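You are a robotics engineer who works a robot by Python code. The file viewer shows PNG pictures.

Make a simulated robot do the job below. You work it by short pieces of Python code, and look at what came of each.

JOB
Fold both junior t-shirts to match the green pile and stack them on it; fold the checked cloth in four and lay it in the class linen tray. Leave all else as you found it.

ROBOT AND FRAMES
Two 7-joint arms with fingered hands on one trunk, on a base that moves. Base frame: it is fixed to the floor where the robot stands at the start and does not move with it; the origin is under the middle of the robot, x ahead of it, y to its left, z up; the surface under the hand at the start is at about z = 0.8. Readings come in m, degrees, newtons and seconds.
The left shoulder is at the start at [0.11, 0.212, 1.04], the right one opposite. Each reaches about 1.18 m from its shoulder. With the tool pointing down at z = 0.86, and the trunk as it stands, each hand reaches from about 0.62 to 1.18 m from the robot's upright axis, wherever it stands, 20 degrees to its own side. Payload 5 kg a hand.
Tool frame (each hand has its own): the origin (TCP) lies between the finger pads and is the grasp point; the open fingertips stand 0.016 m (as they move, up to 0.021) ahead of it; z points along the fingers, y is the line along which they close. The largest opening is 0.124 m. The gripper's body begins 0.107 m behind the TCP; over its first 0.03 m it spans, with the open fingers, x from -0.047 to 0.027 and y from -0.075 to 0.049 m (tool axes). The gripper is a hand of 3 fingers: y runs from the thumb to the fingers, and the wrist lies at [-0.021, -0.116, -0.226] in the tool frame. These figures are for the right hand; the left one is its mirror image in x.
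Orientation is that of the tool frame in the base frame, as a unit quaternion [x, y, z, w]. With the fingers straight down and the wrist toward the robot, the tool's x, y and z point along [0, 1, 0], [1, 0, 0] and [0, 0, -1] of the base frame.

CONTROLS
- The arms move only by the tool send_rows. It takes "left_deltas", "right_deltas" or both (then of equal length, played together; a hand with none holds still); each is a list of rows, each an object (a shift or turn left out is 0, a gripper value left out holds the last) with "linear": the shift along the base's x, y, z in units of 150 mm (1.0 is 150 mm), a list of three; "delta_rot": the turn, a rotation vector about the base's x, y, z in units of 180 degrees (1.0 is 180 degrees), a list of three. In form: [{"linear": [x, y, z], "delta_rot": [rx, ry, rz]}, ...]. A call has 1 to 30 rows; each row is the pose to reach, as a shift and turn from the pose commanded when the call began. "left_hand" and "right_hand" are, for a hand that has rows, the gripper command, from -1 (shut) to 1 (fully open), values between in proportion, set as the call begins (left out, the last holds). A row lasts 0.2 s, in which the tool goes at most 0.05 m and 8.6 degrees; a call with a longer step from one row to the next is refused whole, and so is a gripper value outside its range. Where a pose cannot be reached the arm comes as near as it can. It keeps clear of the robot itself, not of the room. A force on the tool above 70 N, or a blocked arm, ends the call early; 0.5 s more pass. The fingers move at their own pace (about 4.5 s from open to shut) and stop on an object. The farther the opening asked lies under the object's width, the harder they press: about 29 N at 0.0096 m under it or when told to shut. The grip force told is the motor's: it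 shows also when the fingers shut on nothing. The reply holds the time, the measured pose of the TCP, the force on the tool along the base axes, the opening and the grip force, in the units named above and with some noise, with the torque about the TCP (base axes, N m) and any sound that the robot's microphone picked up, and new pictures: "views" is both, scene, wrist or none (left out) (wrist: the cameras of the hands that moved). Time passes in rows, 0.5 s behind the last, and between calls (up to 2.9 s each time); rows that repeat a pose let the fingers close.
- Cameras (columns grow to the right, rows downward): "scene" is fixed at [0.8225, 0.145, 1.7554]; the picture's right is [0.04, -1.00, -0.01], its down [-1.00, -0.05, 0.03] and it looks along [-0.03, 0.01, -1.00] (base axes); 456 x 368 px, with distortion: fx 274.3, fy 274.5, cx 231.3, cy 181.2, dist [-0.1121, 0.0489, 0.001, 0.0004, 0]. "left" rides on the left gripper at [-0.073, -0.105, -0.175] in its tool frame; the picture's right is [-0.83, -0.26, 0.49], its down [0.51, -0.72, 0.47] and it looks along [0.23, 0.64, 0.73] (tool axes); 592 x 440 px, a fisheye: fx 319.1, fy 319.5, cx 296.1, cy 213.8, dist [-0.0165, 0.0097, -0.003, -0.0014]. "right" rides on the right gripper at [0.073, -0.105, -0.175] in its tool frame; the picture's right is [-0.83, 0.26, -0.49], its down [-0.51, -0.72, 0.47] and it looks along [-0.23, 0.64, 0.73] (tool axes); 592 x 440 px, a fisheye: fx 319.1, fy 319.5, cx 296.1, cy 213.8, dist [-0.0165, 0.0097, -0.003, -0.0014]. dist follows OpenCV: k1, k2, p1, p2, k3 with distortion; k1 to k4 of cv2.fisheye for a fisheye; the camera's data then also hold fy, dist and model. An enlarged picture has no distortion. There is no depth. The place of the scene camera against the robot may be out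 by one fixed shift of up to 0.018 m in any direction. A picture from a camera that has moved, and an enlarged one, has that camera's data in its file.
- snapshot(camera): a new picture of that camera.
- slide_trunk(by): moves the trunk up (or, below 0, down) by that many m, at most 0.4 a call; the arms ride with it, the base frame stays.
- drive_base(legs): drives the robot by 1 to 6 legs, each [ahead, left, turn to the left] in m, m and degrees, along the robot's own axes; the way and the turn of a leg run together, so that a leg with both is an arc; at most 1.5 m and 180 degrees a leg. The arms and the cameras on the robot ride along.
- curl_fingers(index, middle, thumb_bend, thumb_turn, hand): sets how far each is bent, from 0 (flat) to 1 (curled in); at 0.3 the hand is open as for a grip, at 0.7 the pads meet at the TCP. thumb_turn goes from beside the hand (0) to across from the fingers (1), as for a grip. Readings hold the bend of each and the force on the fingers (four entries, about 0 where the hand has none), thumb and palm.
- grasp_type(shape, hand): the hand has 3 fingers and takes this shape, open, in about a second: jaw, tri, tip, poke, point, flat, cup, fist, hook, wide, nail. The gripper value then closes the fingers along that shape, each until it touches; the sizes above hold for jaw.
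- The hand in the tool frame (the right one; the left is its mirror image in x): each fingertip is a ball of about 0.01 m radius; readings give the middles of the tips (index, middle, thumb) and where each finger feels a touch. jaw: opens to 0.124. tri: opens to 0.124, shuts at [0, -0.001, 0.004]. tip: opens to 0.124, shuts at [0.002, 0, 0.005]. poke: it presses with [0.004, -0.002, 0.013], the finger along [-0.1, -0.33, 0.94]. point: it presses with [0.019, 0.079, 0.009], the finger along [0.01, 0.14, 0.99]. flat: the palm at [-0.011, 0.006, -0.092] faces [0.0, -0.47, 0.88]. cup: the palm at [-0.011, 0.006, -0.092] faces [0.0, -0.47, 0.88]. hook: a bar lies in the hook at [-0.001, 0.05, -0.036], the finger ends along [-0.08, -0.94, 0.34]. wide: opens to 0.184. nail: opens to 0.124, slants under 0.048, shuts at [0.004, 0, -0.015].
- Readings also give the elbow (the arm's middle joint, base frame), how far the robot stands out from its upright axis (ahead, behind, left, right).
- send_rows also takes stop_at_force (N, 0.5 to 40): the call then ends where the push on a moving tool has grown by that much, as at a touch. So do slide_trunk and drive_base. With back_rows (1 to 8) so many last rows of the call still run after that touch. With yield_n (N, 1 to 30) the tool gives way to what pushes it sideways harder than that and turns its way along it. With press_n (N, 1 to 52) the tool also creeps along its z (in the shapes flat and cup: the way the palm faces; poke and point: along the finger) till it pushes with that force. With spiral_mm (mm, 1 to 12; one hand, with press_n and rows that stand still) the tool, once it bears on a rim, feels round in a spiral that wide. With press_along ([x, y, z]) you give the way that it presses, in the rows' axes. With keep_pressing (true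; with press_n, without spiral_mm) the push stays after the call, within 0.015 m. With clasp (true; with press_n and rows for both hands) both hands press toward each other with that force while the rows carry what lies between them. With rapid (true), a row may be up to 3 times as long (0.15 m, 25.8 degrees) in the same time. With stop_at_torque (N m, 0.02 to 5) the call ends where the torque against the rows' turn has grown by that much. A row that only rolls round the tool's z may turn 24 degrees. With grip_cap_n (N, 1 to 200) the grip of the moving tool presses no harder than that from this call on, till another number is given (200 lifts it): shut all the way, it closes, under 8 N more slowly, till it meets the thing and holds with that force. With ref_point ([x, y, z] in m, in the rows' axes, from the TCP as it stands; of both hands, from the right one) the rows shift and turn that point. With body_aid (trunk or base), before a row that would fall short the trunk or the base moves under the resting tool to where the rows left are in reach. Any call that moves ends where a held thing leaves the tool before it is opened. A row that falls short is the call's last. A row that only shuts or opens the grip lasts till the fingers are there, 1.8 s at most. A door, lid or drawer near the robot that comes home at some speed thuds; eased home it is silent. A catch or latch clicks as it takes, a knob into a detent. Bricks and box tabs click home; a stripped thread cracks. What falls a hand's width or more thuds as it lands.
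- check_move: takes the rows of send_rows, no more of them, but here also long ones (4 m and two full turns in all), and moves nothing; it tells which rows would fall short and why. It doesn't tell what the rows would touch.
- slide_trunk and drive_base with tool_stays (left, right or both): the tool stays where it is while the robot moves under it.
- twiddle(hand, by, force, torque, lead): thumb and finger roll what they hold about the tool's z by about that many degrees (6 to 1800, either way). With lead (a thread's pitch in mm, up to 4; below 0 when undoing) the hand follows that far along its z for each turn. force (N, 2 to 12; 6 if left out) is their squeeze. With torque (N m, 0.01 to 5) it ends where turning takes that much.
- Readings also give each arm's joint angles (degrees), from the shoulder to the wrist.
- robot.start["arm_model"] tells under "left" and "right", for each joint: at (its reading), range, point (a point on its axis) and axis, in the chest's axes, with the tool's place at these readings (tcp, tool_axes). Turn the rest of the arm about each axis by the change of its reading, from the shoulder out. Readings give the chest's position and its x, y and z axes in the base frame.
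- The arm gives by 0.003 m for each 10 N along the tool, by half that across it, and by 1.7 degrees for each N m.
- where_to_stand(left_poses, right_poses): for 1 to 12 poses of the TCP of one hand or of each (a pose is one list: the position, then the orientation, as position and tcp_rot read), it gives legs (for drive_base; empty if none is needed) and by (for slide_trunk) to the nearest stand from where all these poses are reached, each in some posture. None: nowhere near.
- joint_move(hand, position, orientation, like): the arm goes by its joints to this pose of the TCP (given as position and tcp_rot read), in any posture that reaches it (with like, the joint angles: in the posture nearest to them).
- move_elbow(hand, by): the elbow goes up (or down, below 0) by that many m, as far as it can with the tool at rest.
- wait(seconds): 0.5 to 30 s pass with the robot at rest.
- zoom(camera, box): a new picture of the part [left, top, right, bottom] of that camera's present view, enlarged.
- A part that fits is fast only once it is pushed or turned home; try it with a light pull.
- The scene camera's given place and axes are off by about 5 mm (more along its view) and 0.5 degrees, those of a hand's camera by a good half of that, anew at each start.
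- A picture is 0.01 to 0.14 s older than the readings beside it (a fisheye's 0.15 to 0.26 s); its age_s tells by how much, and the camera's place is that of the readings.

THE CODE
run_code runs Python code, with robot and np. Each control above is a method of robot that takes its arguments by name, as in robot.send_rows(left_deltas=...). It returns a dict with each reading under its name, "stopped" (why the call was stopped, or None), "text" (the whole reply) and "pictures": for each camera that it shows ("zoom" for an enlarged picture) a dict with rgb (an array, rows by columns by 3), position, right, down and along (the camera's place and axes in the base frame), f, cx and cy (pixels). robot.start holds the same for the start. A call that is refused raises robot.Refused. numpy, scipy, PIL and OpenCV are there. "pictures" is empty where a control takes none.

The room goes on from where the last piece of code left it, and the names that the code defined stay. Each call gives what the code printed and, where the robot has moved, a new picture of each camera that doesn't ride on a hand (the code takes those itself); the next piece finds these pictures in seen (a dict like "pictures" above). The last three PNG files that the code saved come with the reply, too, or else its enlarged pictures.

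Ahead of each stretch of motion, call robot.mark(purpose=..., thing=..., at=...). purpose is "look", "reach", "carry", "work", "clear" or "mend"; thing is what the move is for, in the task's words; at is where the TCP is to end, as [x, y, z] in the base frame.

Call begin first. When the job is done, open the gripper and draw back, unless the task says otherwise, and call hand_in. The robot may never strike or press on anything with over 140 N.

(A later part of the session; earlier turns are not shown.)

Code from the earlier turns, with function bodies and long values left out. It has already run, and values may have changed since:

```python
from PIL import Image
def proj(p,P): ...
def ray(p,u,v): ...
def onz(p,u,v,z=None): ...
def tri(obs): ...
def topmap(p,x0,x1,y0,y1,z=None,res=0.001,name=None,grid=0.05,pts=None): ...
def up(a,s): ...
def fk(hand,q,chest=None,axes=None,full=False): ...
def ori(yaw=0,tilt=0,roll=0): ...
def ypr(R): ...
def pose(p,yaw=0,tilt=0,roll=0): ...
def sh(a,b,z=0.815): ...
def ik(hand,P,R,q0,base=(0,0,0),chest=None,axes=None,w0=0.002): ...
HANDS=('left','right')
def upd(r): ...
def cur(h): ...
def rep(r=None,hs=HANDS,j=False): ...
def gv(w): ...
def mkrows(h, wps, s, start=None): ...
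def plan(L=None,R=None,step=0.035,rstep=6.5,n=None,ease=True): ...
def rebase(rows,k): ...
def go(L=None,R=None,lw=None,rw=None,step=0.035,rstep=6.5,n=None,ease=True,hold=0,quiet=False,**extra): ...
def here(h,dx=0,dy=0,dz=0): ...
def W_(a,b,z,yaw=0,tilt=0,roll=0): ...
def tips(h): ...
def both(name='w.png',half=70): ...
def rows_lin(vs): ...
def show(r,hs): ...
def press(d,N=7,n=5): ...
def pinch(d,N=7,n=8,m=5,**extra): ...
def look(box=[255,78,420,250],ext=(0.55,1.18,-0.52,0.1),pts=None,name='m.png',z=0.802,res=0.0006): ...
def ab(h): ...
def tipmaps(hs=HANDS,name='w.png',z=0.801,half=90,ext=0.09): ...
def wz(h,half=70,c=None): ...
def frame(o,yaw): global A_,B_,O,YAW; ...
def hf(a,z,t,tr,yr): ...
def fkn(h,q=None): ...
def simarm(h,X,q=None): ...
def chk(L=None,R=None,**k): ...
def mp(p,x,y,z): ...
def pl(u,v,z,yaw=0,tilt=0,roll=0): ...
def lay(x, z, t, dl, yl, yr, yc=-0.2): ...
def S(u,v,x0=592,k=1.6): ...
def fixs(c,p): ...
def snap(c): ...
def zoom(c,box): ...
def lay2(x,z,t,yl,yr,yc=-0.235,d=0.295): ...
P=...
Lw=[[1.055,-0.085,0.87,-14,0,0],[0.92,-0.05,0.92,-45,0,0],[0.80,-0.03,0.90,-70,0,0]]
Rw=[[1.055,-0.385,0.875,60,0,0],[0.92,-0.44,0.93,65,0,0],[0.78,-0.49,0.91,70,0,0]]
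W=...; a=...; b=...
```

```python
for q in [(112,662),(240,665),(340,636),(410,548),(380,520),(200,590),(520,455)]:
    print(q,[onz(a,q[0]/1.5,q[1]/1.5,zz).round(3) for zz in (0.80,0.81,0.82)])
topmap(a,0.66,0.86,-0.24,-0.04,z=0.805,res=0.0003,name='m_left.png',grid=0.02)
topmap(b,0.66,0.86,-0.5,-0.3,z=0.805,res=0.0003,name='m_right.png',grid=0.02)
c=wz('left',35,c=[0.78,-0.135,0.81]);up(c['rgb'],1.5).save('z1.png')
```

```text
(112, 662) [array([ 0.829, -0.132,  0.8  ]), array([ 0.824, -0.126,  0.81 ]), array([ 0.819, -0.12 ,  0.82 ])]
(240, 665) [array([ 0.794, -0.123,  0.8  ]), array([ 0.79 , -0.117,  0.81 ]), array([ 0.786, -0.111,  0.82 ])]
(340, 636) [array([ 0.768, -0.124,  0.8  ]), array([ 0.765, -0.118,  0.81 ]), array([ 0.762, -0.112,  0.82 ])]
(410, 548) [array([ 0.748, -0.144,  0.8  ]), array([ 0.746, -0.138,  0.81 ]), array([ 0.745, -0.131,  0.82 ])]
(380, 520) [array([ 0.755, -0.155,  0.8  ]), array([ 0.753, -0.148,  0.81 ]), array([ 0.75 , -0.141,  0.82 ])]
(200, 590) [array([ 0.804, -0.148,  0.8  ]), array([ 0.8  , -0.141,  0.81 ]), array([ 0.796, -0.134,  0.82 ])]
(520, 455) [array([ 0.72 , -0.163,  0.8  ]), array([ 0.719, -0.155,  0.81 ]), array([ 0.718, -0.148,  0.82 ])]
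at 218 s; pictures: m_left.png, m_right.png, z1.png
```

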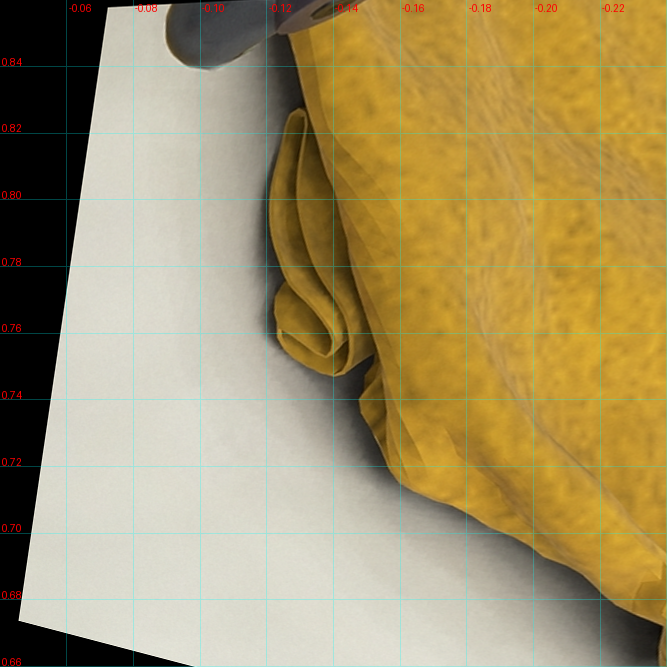

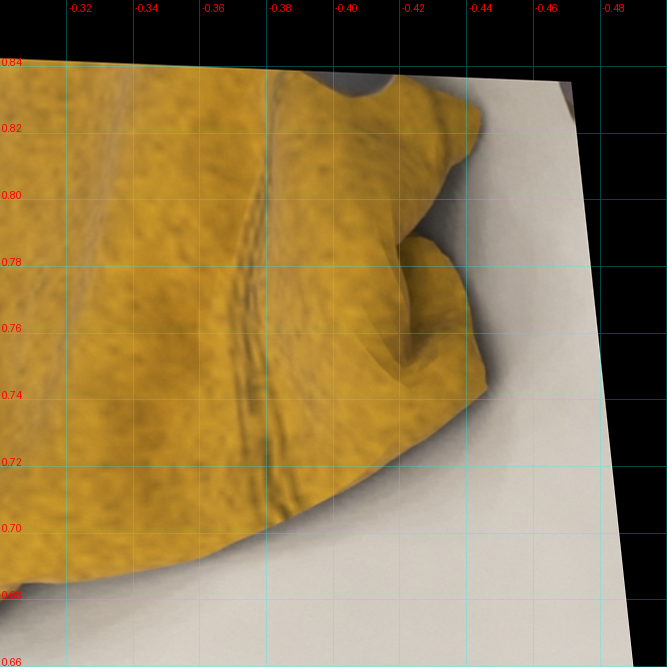

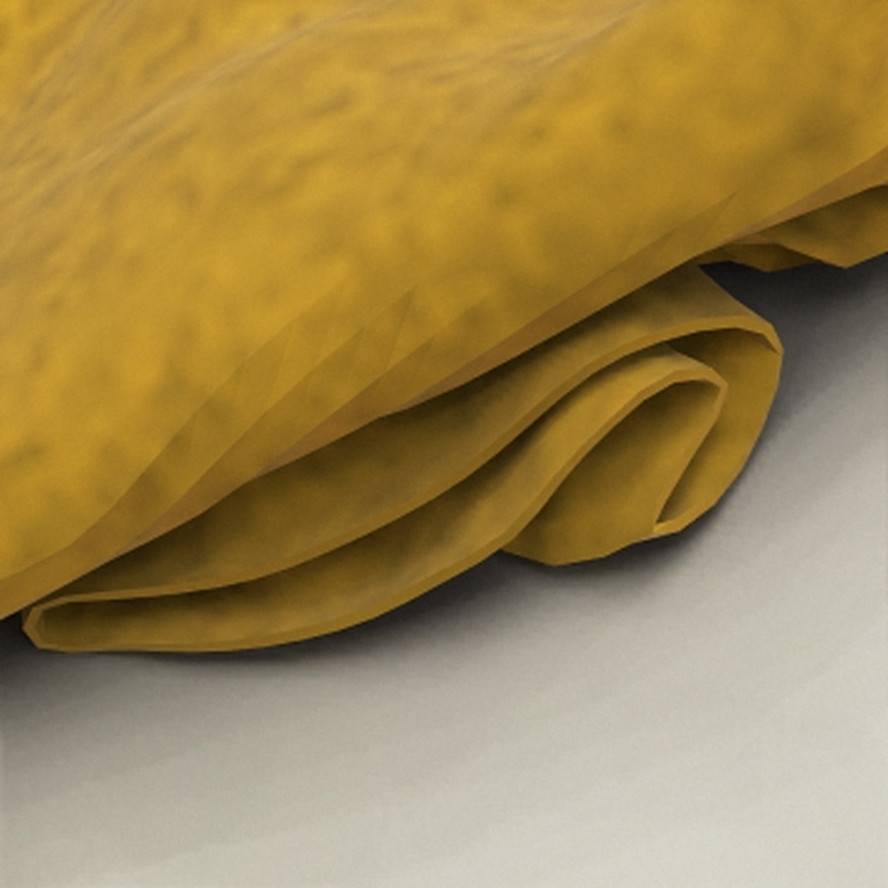

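```python
Lw=[[0.775,-0.08,0.895,-30,0,0],[0.766,-0.122,0.875,-6,0,0],[0.765,-0.123,0.845,-5,0,0]]
Rw=[[0.765,-0.46,0.90,40,0,0],[0.752,-0.426,0.875,16,0,0],[0.751,-0.425,0.845,15,0,0]]
if chk(Lw,Rw,step=0.03):
    robot.mark(purpose='mend',thing='yellow t-shirt',at=[0.765,-0.123,0.815])
    go(Lw,Rw,lw=0.044,rw=0.044,step=0.03,hold=1)
    tipmaps(z=0.808)
```

```text
left lowest elbow [0.41  0.305 0.999] last [0.432 0.286 1.   ] q [120.  51. -76. 117.  57. -80.  60.] lowest wrist 1.071 err 0.000
right lowest elbow [ 0.412 -0.868  1.039] last [ 0.423 -0.859  1.045] q [130.  55. -87. 119.  63. -70.  54.] lowest wrist 1.071 err 0.000
13 rows: every row is in reach
t 220.8 stopped None base [0.0048, -0.2781, 0.7] chest [0.0962, -0.2803, 1.0515]
  left [0.7653, -0.1238, 0.8455] ypr [-4.8  0.  -0.2] F [0.4, -0.1, -0.3] w 0.044 g 0.1 ff [0.0, 0.0, 0.0, 0.0, 0.0, 0.0]
  right [0.7505, -0.4249, 0.8455] ypr [15.2 -0.1  0.3] F [0.0, -0.1, 0.2] w 0.0423 g 0.0 ff [0.0, 0.0, 0.1, 0.0, 0.0, 0.2]
  > left joints allow a turn about the tool's z of: [220.0, -120.0]
  > right joints allow a turn about the tool's z of: [140.0, -210.0]
  > stops so far: 1
at 221 s; pictures: scene, w.png
```

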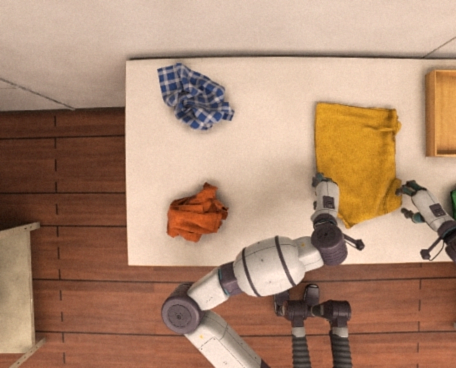

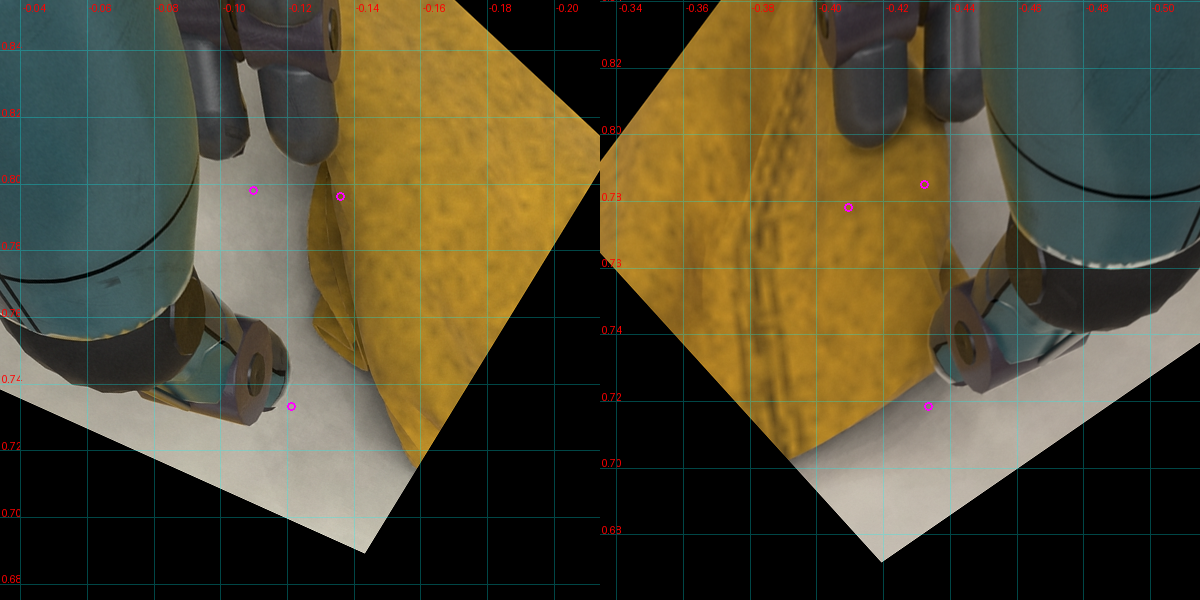

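```python
Lw=[[0.767,-0.122,0.83,14,0,0],[0.767,-0.134,0.823,16,0,0]]
Rw=[[0.752,-0.425,0.835,15,0,0],[0.753,-0.425,0.825,15,0,0]]
if chk(Lw,Rw,step=0.01):
    go(Lw,Rw,step=0.01,quiet=True)
    press({'left':[0,0,-0.007],'right':[0,0,-0.008]},N=6,n=4)
    both(name='w0.png',half=80)
    pinch({'left':[0,0,0],'right':[0.003,0,0]},N=6,n=10,grip_cap_n=18);rep(j=True)
    both(half=80)
```

```text
left lowest elbow [0.464 0.252 0.985] last [0.464 0.252 0.985] q [119.  46. -77. 117.  50. -94.  81.] lowest wrist 1.049 err 0.000
right lowest elbow [ 0.424 -0.858  1.032] last [ 0.424 -0.858  1.032] q [127.  54. -86. 118.  61. -69.  54.] lowest wrist 1.051 err 0.000
6 rows: every row is in reach
t 223.8 stopped None base [0.0048, -0.2781, 0.7] chest [0.0954, -0.2803, 1.0508]
  left [0.7671, -0.1336, 0.813] ypr [15.9  0.3 -0.2] F [0.1, 1.1, 7.3] w 0.0441 g 0.0 ff [0.0, 0.0, 0.0, 0.0, 1.0, 0.1]
  right [0.753, -0.4255, 0.8172] ypr [14.7  0.8  0.3] F [-0.3, -1.7, 6.1] w 0.0436 g 0.1 ff [0.0, 0.0, 0.0, 0.0, 0.1, 0.0]
  > stops so far: 1
t 228.0 stopped None base [0.0048, -0.2781, 0.7] chest [0.0956, -0.2804, 1.0508]
  left [0.7664, -0.1344, 0.813] ypr [15.8  0.3 -0.4] F [0.8, -1.5, 5.5] w 0.0 g 17.5 ff [0.0, 0.0, 0.0, 0.0, 0.0, 0.0]
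  right [0.7564, -0.4251, 0.8174] ypr [14.7  0.6  0.3] F [-0.8, -0.6, 6.6] w 0.0 g 18.1 ff [0.0, 0.0, 0.0, 0.0, 0.0, 0.0]
  > stops so far: 1
t 228.0 stopped None base [0.0048, -0.2781, 0.7] chest [0.0956, -0.2804, 1.0508]
  left [0.7664, -0.1344, 0.813] ypr [15.8  0.3 -0.4] F [0.8, -1.5, 5.5] w 0.0 g 17.5 ff [0.0, 0.0, 0.0, 0.0, 0.0, 0.0]
    q [118.2, 46.0, -77.7, 117.0, 48.6, -93.0, 81.9] el [0.462, 0.2529, 0.982] tips [[-0.0106, 0.0038, 0.0045], [0.0152, 0.0022, 0.0036], [0.0026, -0.0081, 0.0036]]
  right [0.7564, -0.4251, 0.8174] ypr [14.7  0.6  0.3] F [-0.8, -0.6, 6.6] w 0.0 g 18.1 ff [0.0, 0.0, 0.0, 0.0, 0.0, 0.0]
    q [126.4, 54.4, -87.1, 118.2, 59.8, -67.9, 55.0] el [0.424, -0.8581, 1.0289] tips [[0.0083, 0.0096, 0.005], [-0.0149, 0.0052, 0.0046], [0.0021, -0.0121, 0.0036]]
at 228 s; pictures: scene, w0.png, w.png
```

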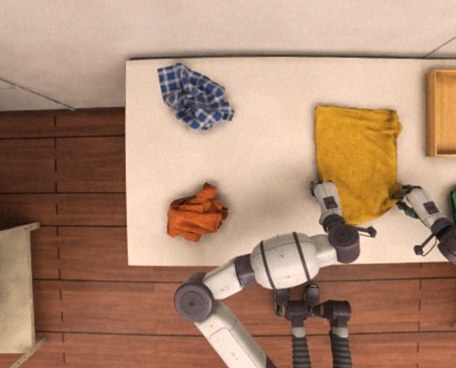

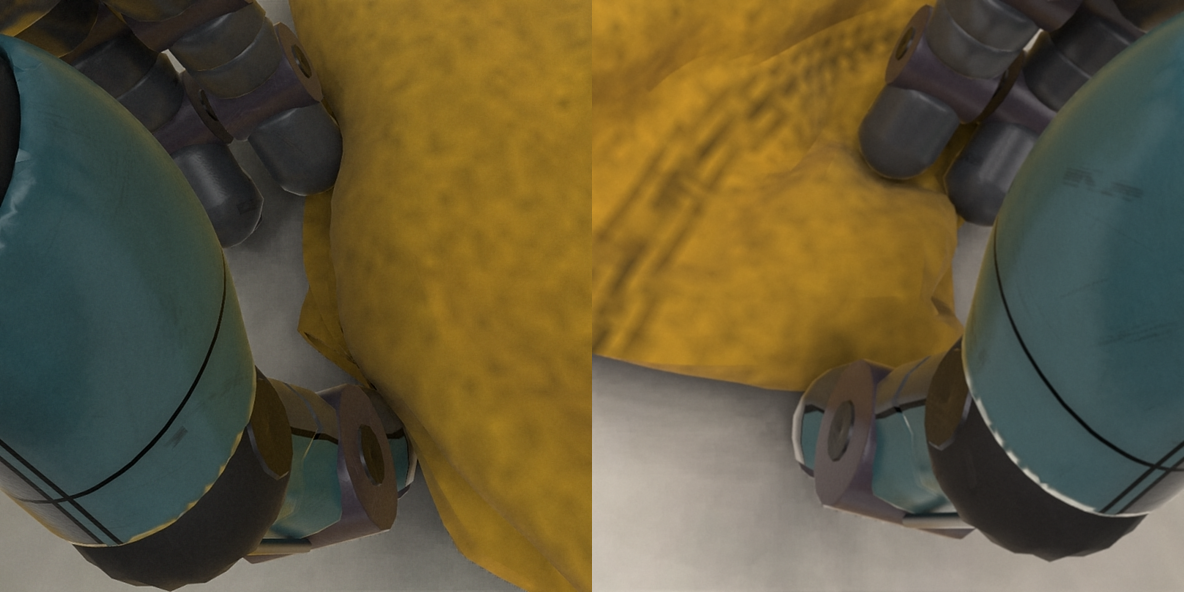

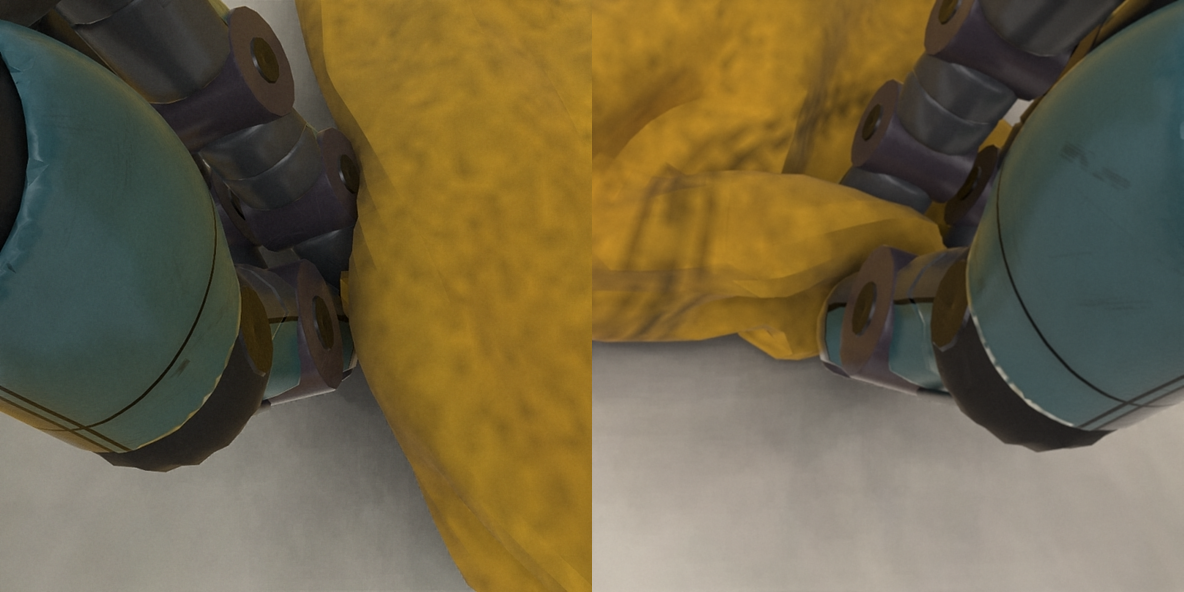

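```python
r=upd(robot.send_rows(left_deltas=rows_lin([[-0.002*i,0.0085*i,0] for i in range(1,11)]),press_n=6));show(r,['left'])
a=wz('left',130);b=wz('right',60,c=cur('left')[0]-[0,0.05,0])
W=Image.new('RGB',(1184,592));W.paste(up(a['rgb'],1),(0,0));W.paste(up(b['rgb'],1),(592,0));W.save('w.png')
ZS=look(box=[280,90,420,240],ext=(0.6,1.12,-0.5,0.0),z=0.808,res=0.0007);
```

```text
t 230.5 stopped None base [0.0048, -0.2781, 0.7] chest [0.0955, -0.2803, 1.0508]
  left [0.7464, -0.0496, 0.8129] ypr [15.8  0.3 -0.4] F [1.9, -1.6, 6.8] w 0.0 g 18.0 ff [0.0, 0.1, 0.0, 0.0, 0.0, 0.0]
  > stops so far: 1
at 231 s; pictures: scene, w.png, m.png
```

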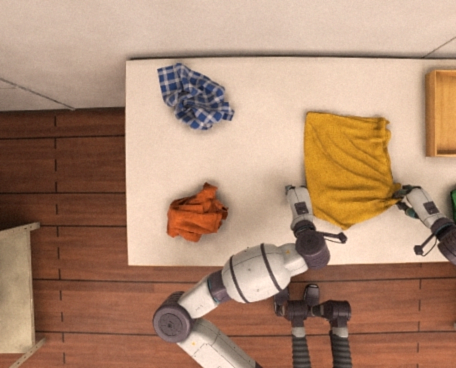

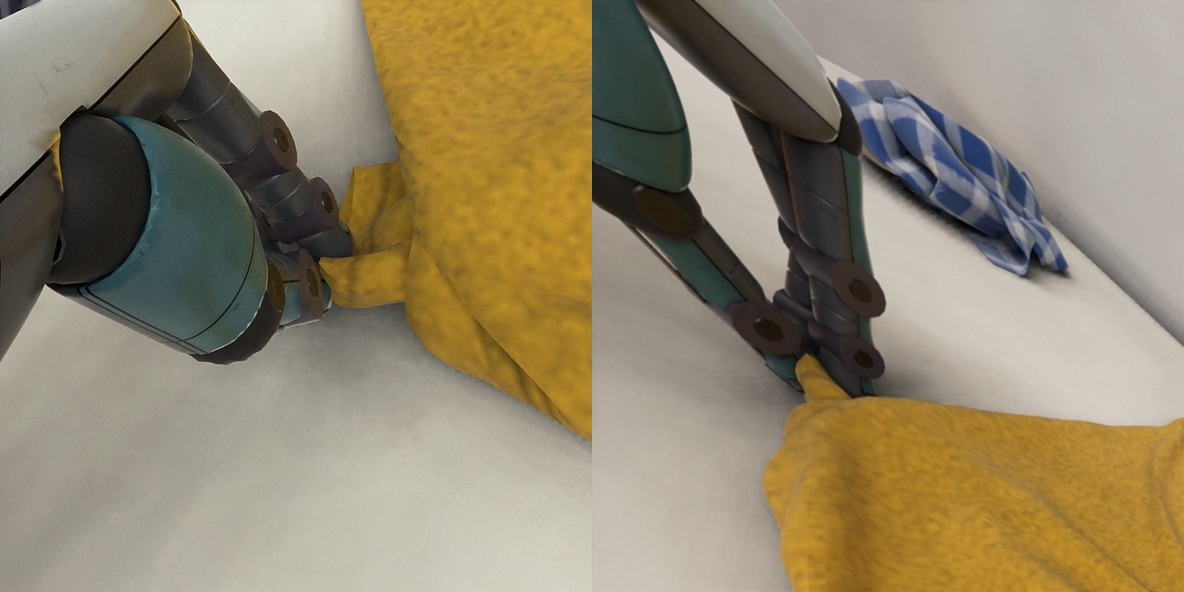

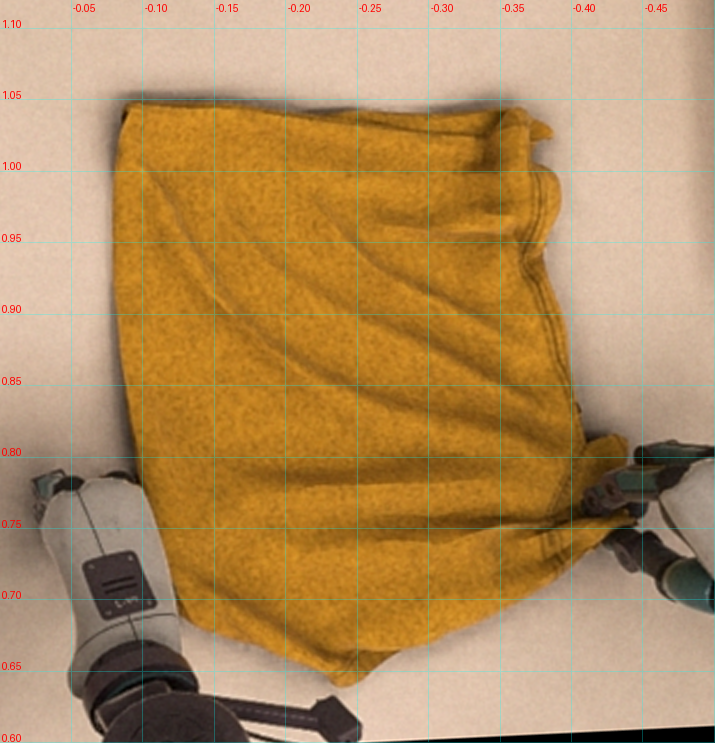

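```python
r=upd(robot.send_rows(left_deltas=rows_lin([[-0.002*i,0.0085*i,0] for i in range(1,11)]),press_n=6));show(r,HANDS)
a=wz('left',150);b=wz('right',150)
W=Image.new('RGB',(1184,592));W.paste(up(a['rgb'],1),(0,0));W.paste(up(b['rgb'],1),(592,0));W.save('w.png')
ZS=look(box=[260,90,420,240],ext=(0.6,1.12,-0.5,0.08),z=0.808,res=0.0006);
```

```text
t 233.0 stopped None base [0.0048, -0.2781, 0.7] chest [0.0955, -0.2805, 1.0508]
  left [0.7267, 0.0356, 0.8128] ypr [15.8  0.3 -0.4] F [0.9, -3.6, 6.9] w 0.0 g 18.5 ff [0.0, 0.1, 0.0, 0.0, 0.0, 0.0]
  right [0.7564, -0.4248, 0.8174] ypr [14.7  0.5  0.4] F [-0.5, 0.6, 6.1] w 0.0 g 17.8 ff [0.1, 0.0, 0.0, 0.0, 0.1, 0.0]
  > stops so far: 1
at 235 s; pictures: scene, w.png, m.png
```

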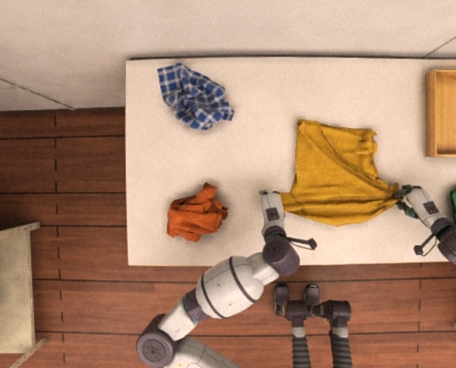

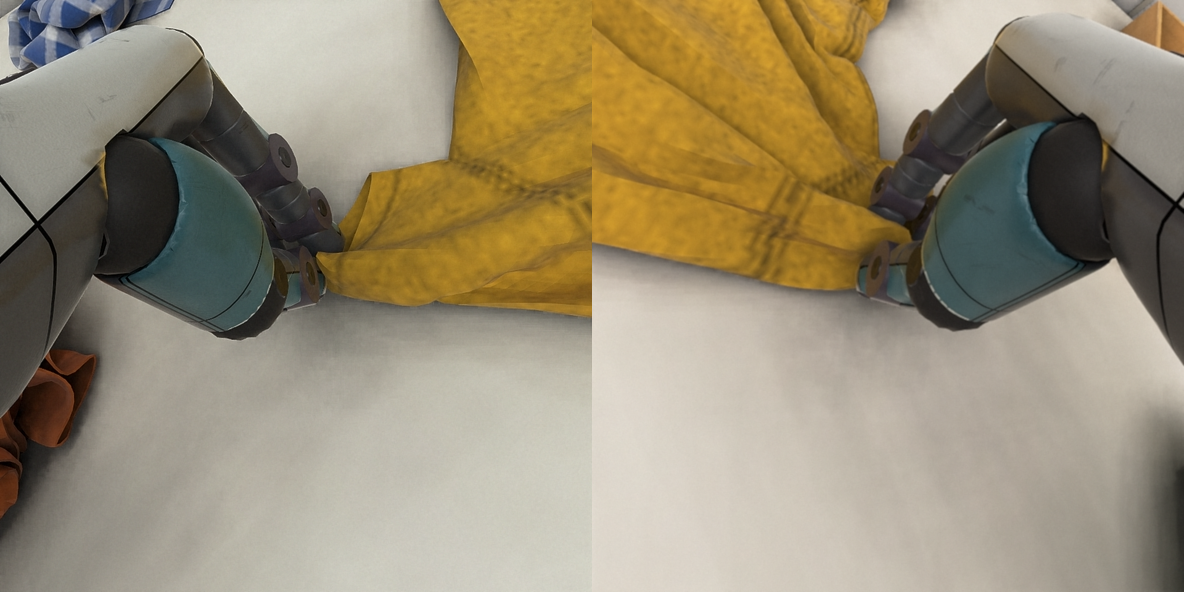

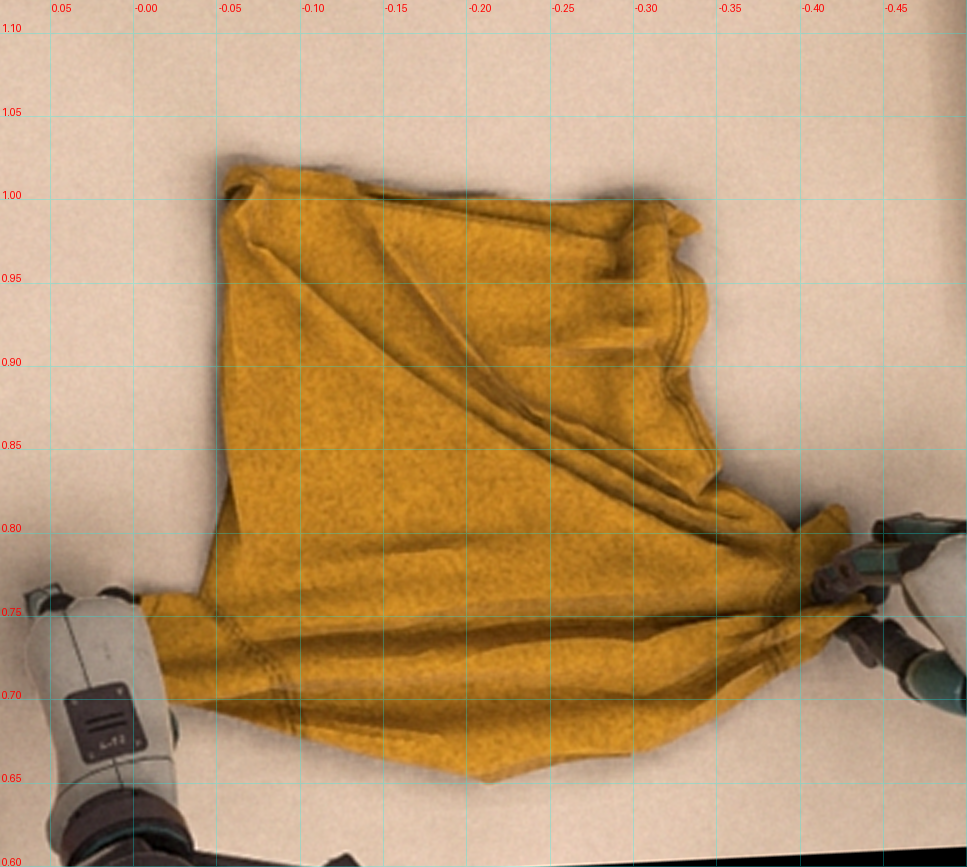

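```python
go([[0.727,0.034,0.822,12,0,0]],lw=0.04,n=3,hold=4,quiet=True)
go([[0.726,0.028,0.84,2,0,0],[0.722,0.012,0.836,-10,0,0]],step=0.012,hold=1)
tipmaps(('left',),z=0.806)
```

```text
t 238.6 stopped None base [0.0048, -0.2781, 0.7] chest [0.0956, -0.2803, 1.052]
  left [0.7221, 0.012, 0.8363] ypr [-10.1   0.   -0.2] F [0.4, 0.3, -0.1] w 0.0388 g 0.0 ff [0.1, 0.0, 0.1, 0.0, 0.1, 0.0]
  > left joints allow a turn about the tool's z of: [210.0, -130.0]
  > stops so far: 1
at 239 s; pictures: scene, w.png
```

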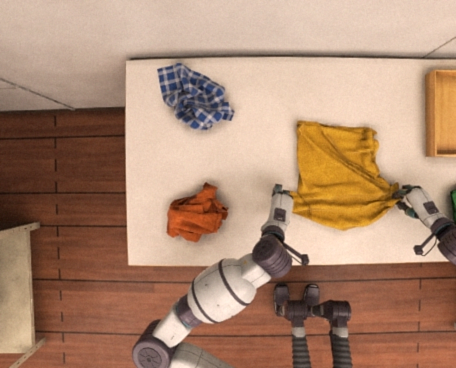

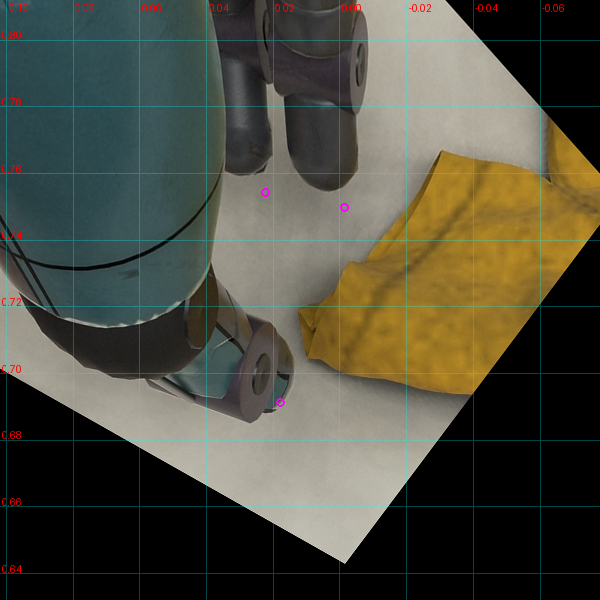

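```python
go([[0.718,-0.014,0.832,-10,0,0]],step=0.015,quiet=True)
press({'left':[0,0,-0.015]},N=6,n=4)
pinch({'left':[0,0,0]},N=6,n=9,grip_cap_n=18);rep(hs=['left'],j=True)
Lw=[[0.735,-0.005,0.90,-12,0,0],[0.82,-0.005,1.06,-14,10,0],[0.97,-0.005,1.22,-14,25,0]]
Rw=[[0.755,-0.432,0.90,15,0,0],[0.82,-0.438,1.06,15,10,0],[0.97,-0.44,1.22,15,25,0]]
if chk(Lw,Rw):
    go(Lw,Rw,step=0.035,hold=3)
    a=wz('left',200,c=cur('left')[0]-[0,0.15,0.15]);b=wz('right',200,c=cur('right')[0]-[0,-0.15,0.15])
    W=Image.new('RGB',(1184,592));W.paste(up(a['rgb'],1),(0,0));W.paste(up(b['rgb'],1),(592,0));W.save('w.png')
    c=zoom('scene',[260,40,456,200]);up(c['rgb'],2).save('z1.png')
```

```text
t 240.7 stopped None base [0.0048, -0.2781, 0.7] chest [0.0952, -0.2805, 1.0521]
  left [0.7178, -0.0143, 0.8137] ypr [-10.    0.2  -0.3] F [0.4, 0.9, 6.9] w 0.039 g 0.1 ff [0.0, 0.0, 0.0, 0.0, 2.4, 0.0]
  > stops so far: 1
t 244.7 stopped None base [0.0048, -0.2781, 0.7] chest [0.0953, -0.2806, 1.0521]
  left [0.7182, -0.0147, 0.814] ypr [-9.9 -0.2 -0. ] F [1.9, 0.4, 6.3] w 0.0 g 18.5 ff [0.0, 0.0, 0.1, 0.1, 4.5, 0.0]
  > stops so far: 1
t 244.7 stopped None base [0.0048, -0.2781, 0.7] chest [0.0953, -0.2806, 1.0521]
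  left [0.7182, -0.0147, 0.814] ypr [-9.9 -0.2 -0. ] F [1.9, 0.4, 6.3] w 0.0 g 18.5 ff [0.0, 0.0, 0.1, 0.1, 4.5, 0.0]
    q [111.8, 66.7, -70.5, 122.3, 60.6, -70.7, 46.8] el [0.3219, 0.359, 0.9877] tips [[-0.0095, 0.0039, 0.0053], [0.0161, 0.0053, 0.0067], [0.0, -0.0158, 0.0053]]
left lowest elbow [0.321 0.359 0.992] last [0.471 0.238 1.111] q [137.  43. -59.  78.  68. -68.  18.] lowest wrist 1.051 err 0.000
right lowest elbow [ 0.423 -0.858  1.034] last [ 0.487 -0.766  1.164] q [145.  39. -74.  80.  69. -63.  30.] lowest wrist 1.052 err 0.000
17 rows: every row is in reach
t 249.6 stopped None base [0.0048, -0.2781, 0.7] chest [0.0968, -0.2803, 1.0511]
  left [0.9701, -0.0047, 1.217] ypr [-14.2  25.1  -0.1] F [0.5, -0.4, -0.6] w 0.0 g 18.3 ff [0.0, 0.0, 0.0, 0.1, 0.0, 0.0]
  right [0.9701, -0.4403, 1.2161] ypr [14.8 24.5 -0.2] F [-0.2, 0.3, -0.5] w 0.0 g 18.0 ff [0.0, 0.1, 0.0, 0.1, 0.0, 0.0]
  > left joints allow a turn about the tool's z of: [90.0, -140.0]
  > right joints allow a turn about the tool's z of: [140.0, -90.0]
  > stops so far: 1
at 251 s; pictures: scene, w.png, z1.png
```

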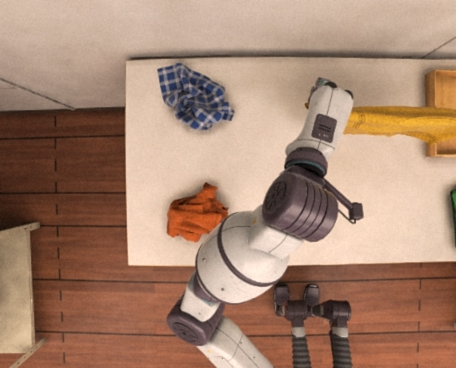

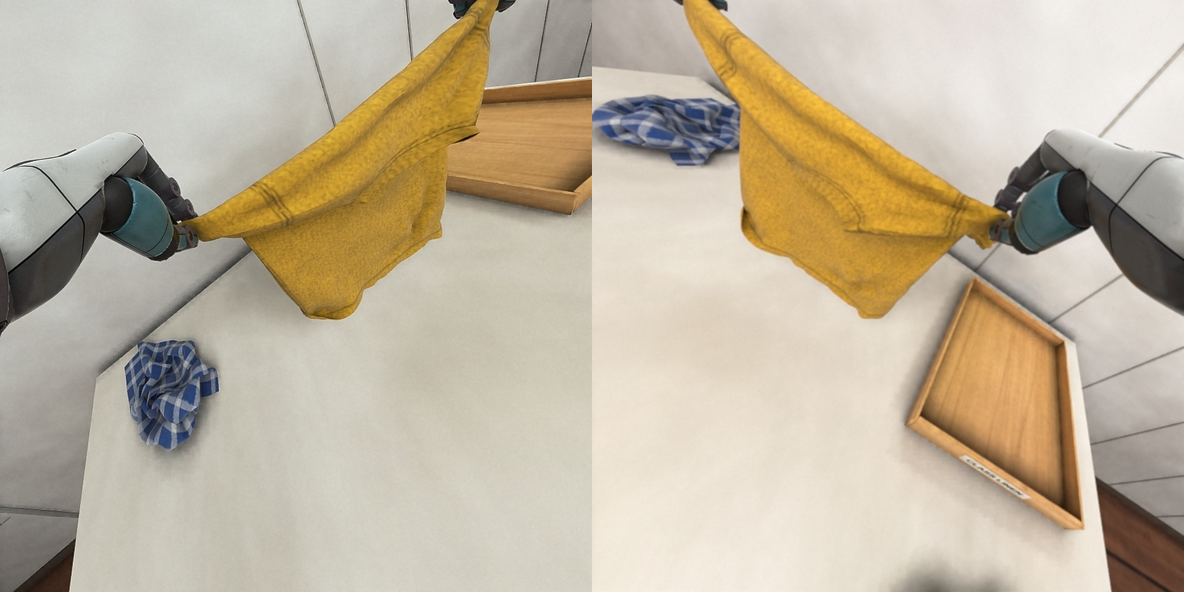

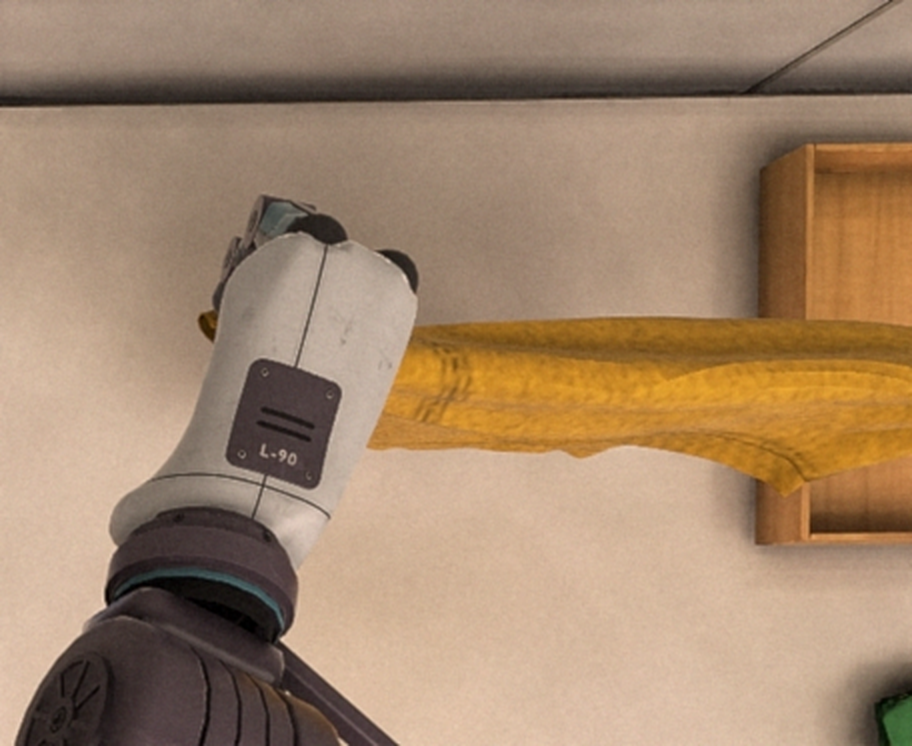

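```python
a=wz('left',85,c=[0.97,-0.2,0.92]);b=wz('right',85,c=[0.97,-0.24,0.92])
W=Image.new('RGB',(1776,888));W.paste(up(a['rgb'],1.5),(0,0));W.paste(up(b['rgb'],1.5),(888,0));W.save('w.png')
```

```text
at 251 s; pictures: w.png
```

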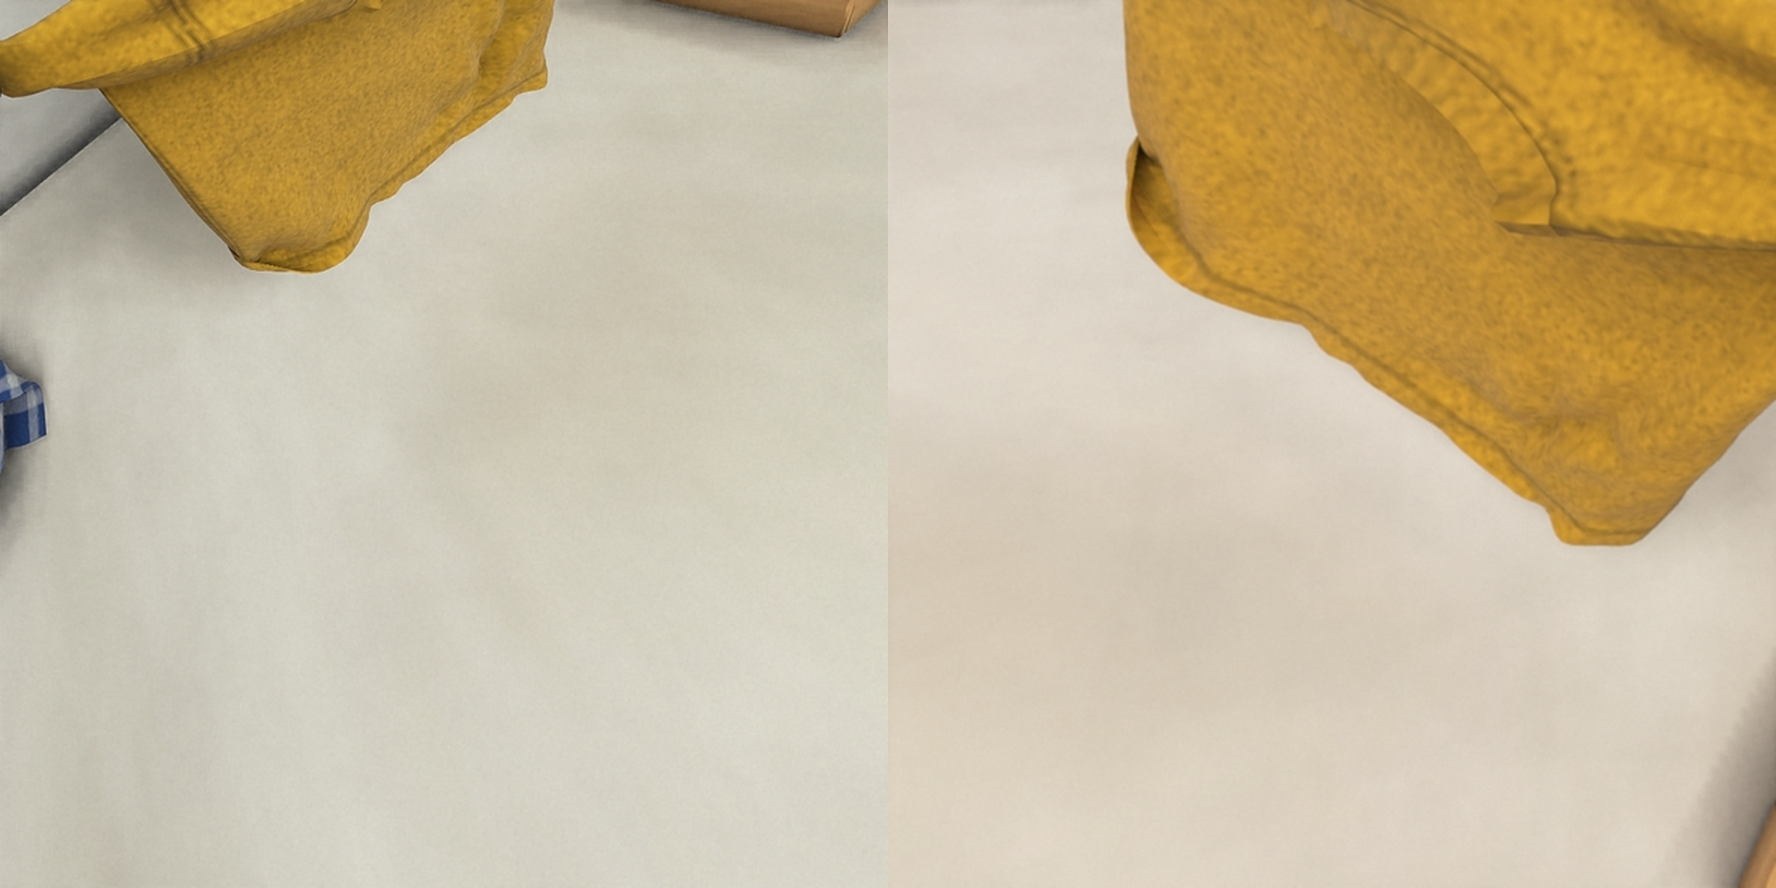

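```python
seq=[[-0.05,0,0.05],[0.05,0,-0.03],[-0.05,0,0.06],[0.05,0,-0.03],[-0.05,0,0.06],[0.02,0,0],[0.02,0,0],[0.02,0,0],[0.02,0,0],[0.02,0,0]]
r=upd(robot.send_rows(left_deltas=rows_lin(seq),right_deltas=rows_lin(seq),rapid=True));show(r,HANDS)
upd(robot.wait(seconds=1.5))
def hang(c,half=130):
    a=wz('left',half,c=c);b=wz('right',half,c=c)
    W=Image.new('RGB',(1776,888));W.paste(up(a['rgb'],1.5),(0,0));W.paste(up(b['rgb'],1.5),(888,0));W.save('w.png');return a,b
a,b=hang([0.99,-0.22,1.03])
```

```text
t 254.5 stopped None base [0.0048, -0.2781, 0.7] chest [0.0971, -0.2803, 1.0501]
  left [0.9917, -0.0041, 1.2152] ypr [-14.2  25.1  -0.1] F [0.7, -0.5, -0.7] w 0.0 g 17.8 ff [0.1, 0.0, 0.0, 0.0, 0.0, 0.1]
  right [0.992, -0.4399, 1.215] ypr [14.8 24.5 -0.2] F [-0.4, 0.9, -0.8] w 0.0 g 17.9 ff [0.1, 0.1, 0.0, 0.1, 0.0, 0.0]
  > stops so far: 1
at 259 s; pictures: scene, w.png
```

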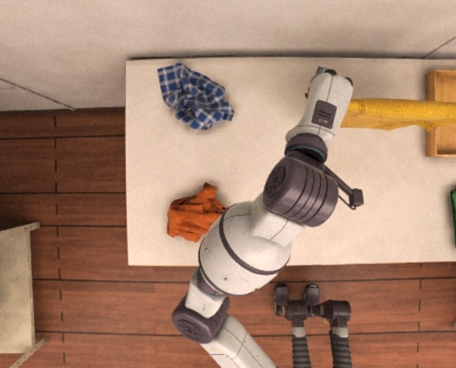

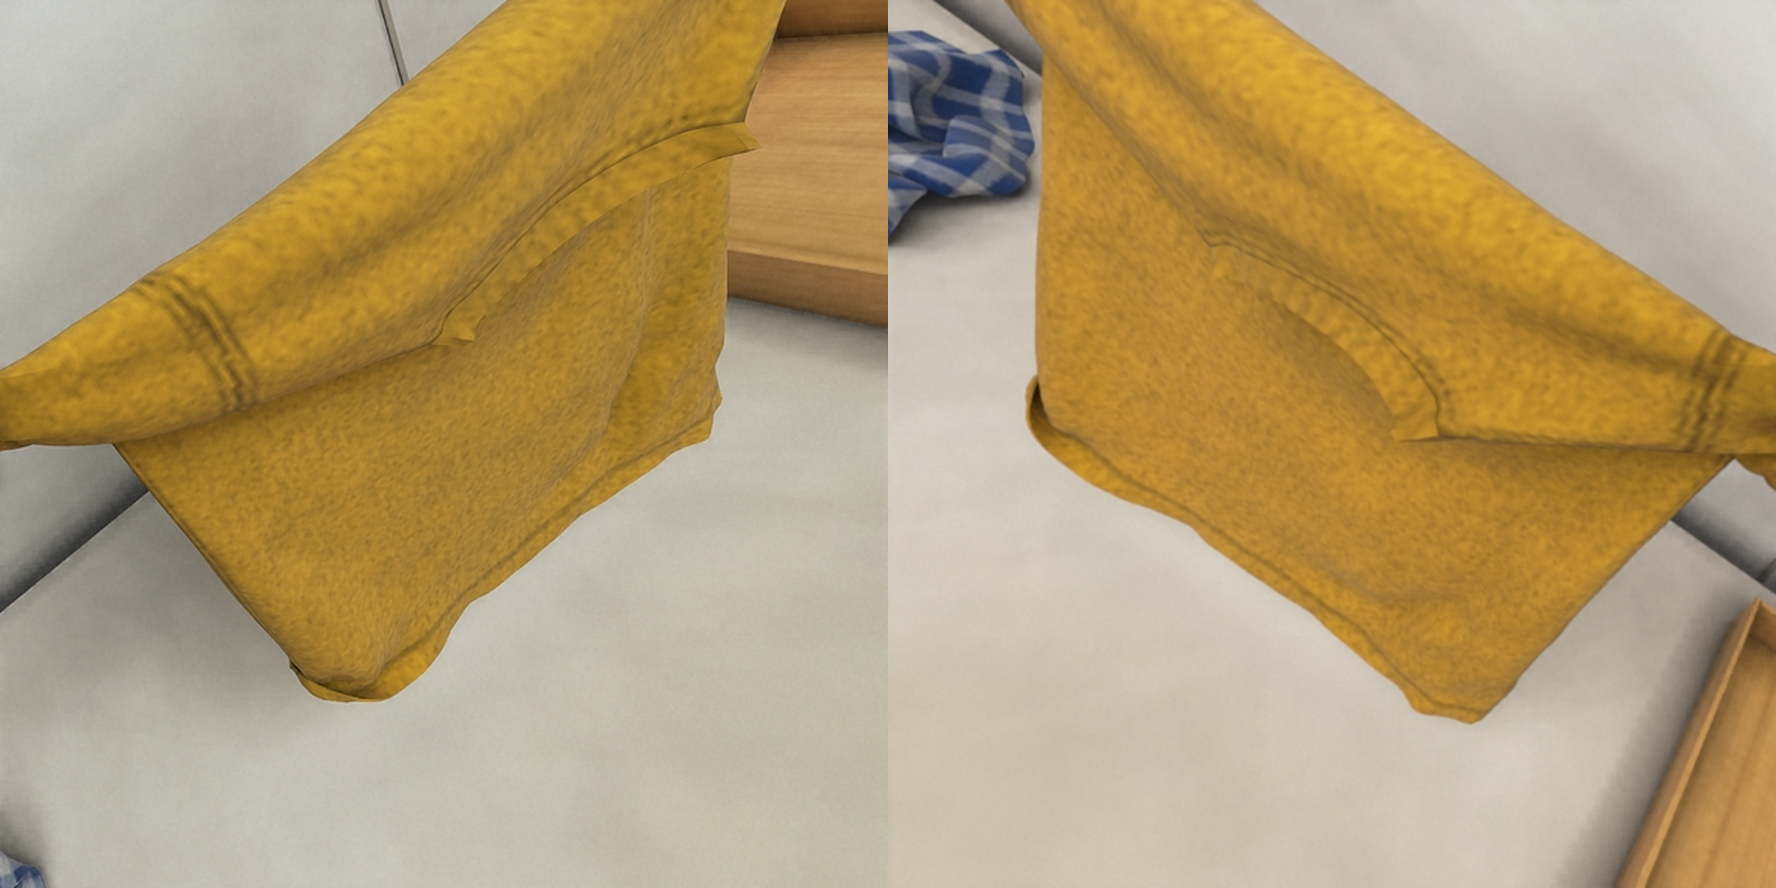

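```python
print(tri([(a,710/1.5,438/1.5),(b,590/1.5,722/1.5)]),tri([(a,760/1.5,148/1.5),(b,505/1.5,440/1.5)]))
def lay3(x,z,t,y,dx=0.0,yc=-0.235,d=0.436): return [x-dx,yc+d/2,z,-y,t,0],[x+dx,yc-d/2,z,y,t,0]
P0=[lay3(1.10,1.215,35,14,0,-0.225)]
P=[lay3(1.04,1.175,30,15),lay3(.93,1.135,24,18),lay3(.80,1.06,16,22,.003),lay3(.66,.98,8,30,.007),lay3(.55,.935,2,38,.01),lay3(.505,.88,0,42,.01),lay3(.497,.83,0,44,.01)]
chk([p[0] for p in P0+P],[p[1] for p in P0+P],step=0.03)
```

```text
(array([ 1.02272083, -0.39057503,  0.80448026]), [array([-10.9,  -6.5]), array([-7.4,  8.6])]) (array([ 0.95315007, -0.31040453,  1.10948461]), [array([-2.5, -1.1]), array([-1.8,  1.6])])
left lowest elbow [0.283 0.379 1.032] last [0.125 0.411 1.046] q [109.  92. -67. 144.  86. -55.  11.] lowest wrist 1.056 err 0.017
right lowest elbow [ 0.253 -0.951  1.034] last [ 0.253 -0.951  1.034] q [125.  78. -83. 144.  75. -60.  30.] lowest wrist 1.057 err 0.032
35 rows: left hand would fall short: row 27, 28, 29, 30 (row 27: joint 4 at its end (1 is at the shoulder); short by 0.006 m and 0.0 degrees; the last pose is in reach with the trunk moved by 0.1 m; with body_aid the robot looks for a place from which the rows are in reach)
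right hand would fall short: row 27, 28, 29, 30 (row 27: joint 4 at its end (1 is at the shoulder); short by 0.023 m and 1.0 degrees; the last pose is in reach with the trunk moved by 0.1 m; with body_aid the robot looks for a place from which the rows are in reach)
left fingertips at the last pose, as now bent (base frame): [[0.481, -0.027, 0.826], [0.498, -0.009, 0.825], [0.474, -0.007, 0.826]]
right fingertips at the last pose, as now bent (base frame): [[0.506, -0.438, 0.827], [0.518, -0.462, 0.826], [0.496, -0.46, 0.827]]
at 262 s; pictures: scene
```

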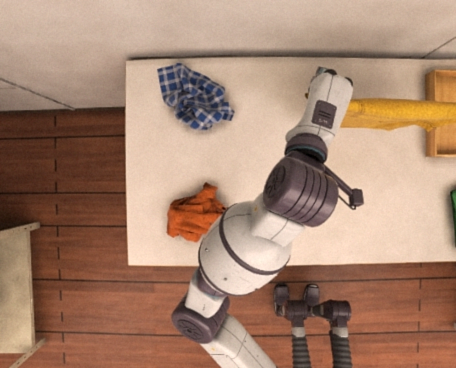

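```python
P0=[lay3(1.10,1.235,35,14,0,-0.225)]
P=[lay3(1.04,1.195,30,15),lay3(.93,1.15,24,20),lay3(.80,1.07,14,30,.003),lay3(.66,.985,3,45,.007),lay3(.55,.935,-6,58,.01),lay3(.507,.88,-10,64,.01),lay3(.5,.832,-10,66,.01)]
if chk([p[0] for p in P0+P],[p[1] for p in P0+P],step=0.03):
    go([p[0] for p in P0],[p[1] for p in P0],step=0.025,hold=2,quiet=True)
    go([p[0] for p in P],[p[1] for p in P],step=0.033);rep(j=True)
    both(half=220)
    ZS=look(box=[260,110,440,285],ext=(0.45,1.0,-0.52,0.05),z=0.805,res=0.0006);
```

```text
left lowest elbow [0.202 0.402 1.021] last [0.202 0.402 1.021] q [109.  82. -64. 139.  99. -70. -11.] lowest wrist 1.074 err 0.000
right lowest elbow [ 0.311 -0.929  1.034] last [ 0.311 -0.929  1.034] q [126.  70. -81. 139.  93. -68.   4.] lowest wrist 1.074 err 0.000
35 rows: every row is in reach
t 275.3 stopped None base [0.0048, -0.2781, 0.7] chest [0.0967, -0.2802, 1.0507]
  left [0.4887, -0.0168, 0.8316] ypr [-65.8 -10.2  -0. ] F [0.6, -2.5, -0.3] w 0.0 g 17.7 ff [0.0, 0.1, 0.0, 0.0, 0.0, 0.1]
  right [0.5101, -0.4533, 0.8319] ypr [ 65.9 -10.3  -0.2] F [-0.1, 2.5, -0.1] w 0.0 g 17.9 ff [0.0, 0.0, 0.1, 0.0, 0.0, 0.0]
  > left joints allow a turn about the tool's z of: [190.0, -10.0]
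  > right joints allow a turn about the tool's z of: [10.0, -200.0]
  > stops so far: 1
t 275.3 stopped None base [0.0048, -0.2781, 0.7] chest [0.0967, -0.2802, 1.0507]
  left [0.4887, -0.0168, 0.8316] ypr [-65.8 -10.2  -0. ] F [0.6, -2.5, -0.3] w 0.0 g 17.7 ff [0.0, 0.1, 0.0, 0.0, 0.0, 0.1]
    q [108.2, 82.4, -62.7, 139.1, 98.4, -70.2, -10.6] el [0.2021, 0.402, 1.021] tips [[-0.0056, 0.0055, 0.005], [0.0162, 0.0019, 0.0051], [0.0, -0.015, 0.0045]]
  right [0.5101, -0.4533, 0.8319] ypr [ 65.9 -10.3  -0.2] F [-0.1, 2.5, -0.1] w 0.0 g 17.9 ff [0.0, 0.0, 0.1, 0.0, 0.0, 0.0]
    q [124.7, 70.2, -79.8, 139.3, 92.2, -68.6, 4.0] el [0.313, -0.9279, 1.0311] tips [[0.0103, 0.0118, 0.0046], [-0.0151, 0.0023, 0.0042], [0.0021, -0.0096, 0.0035]]
at 275 s; pictures: scene, w.png, m.png
```

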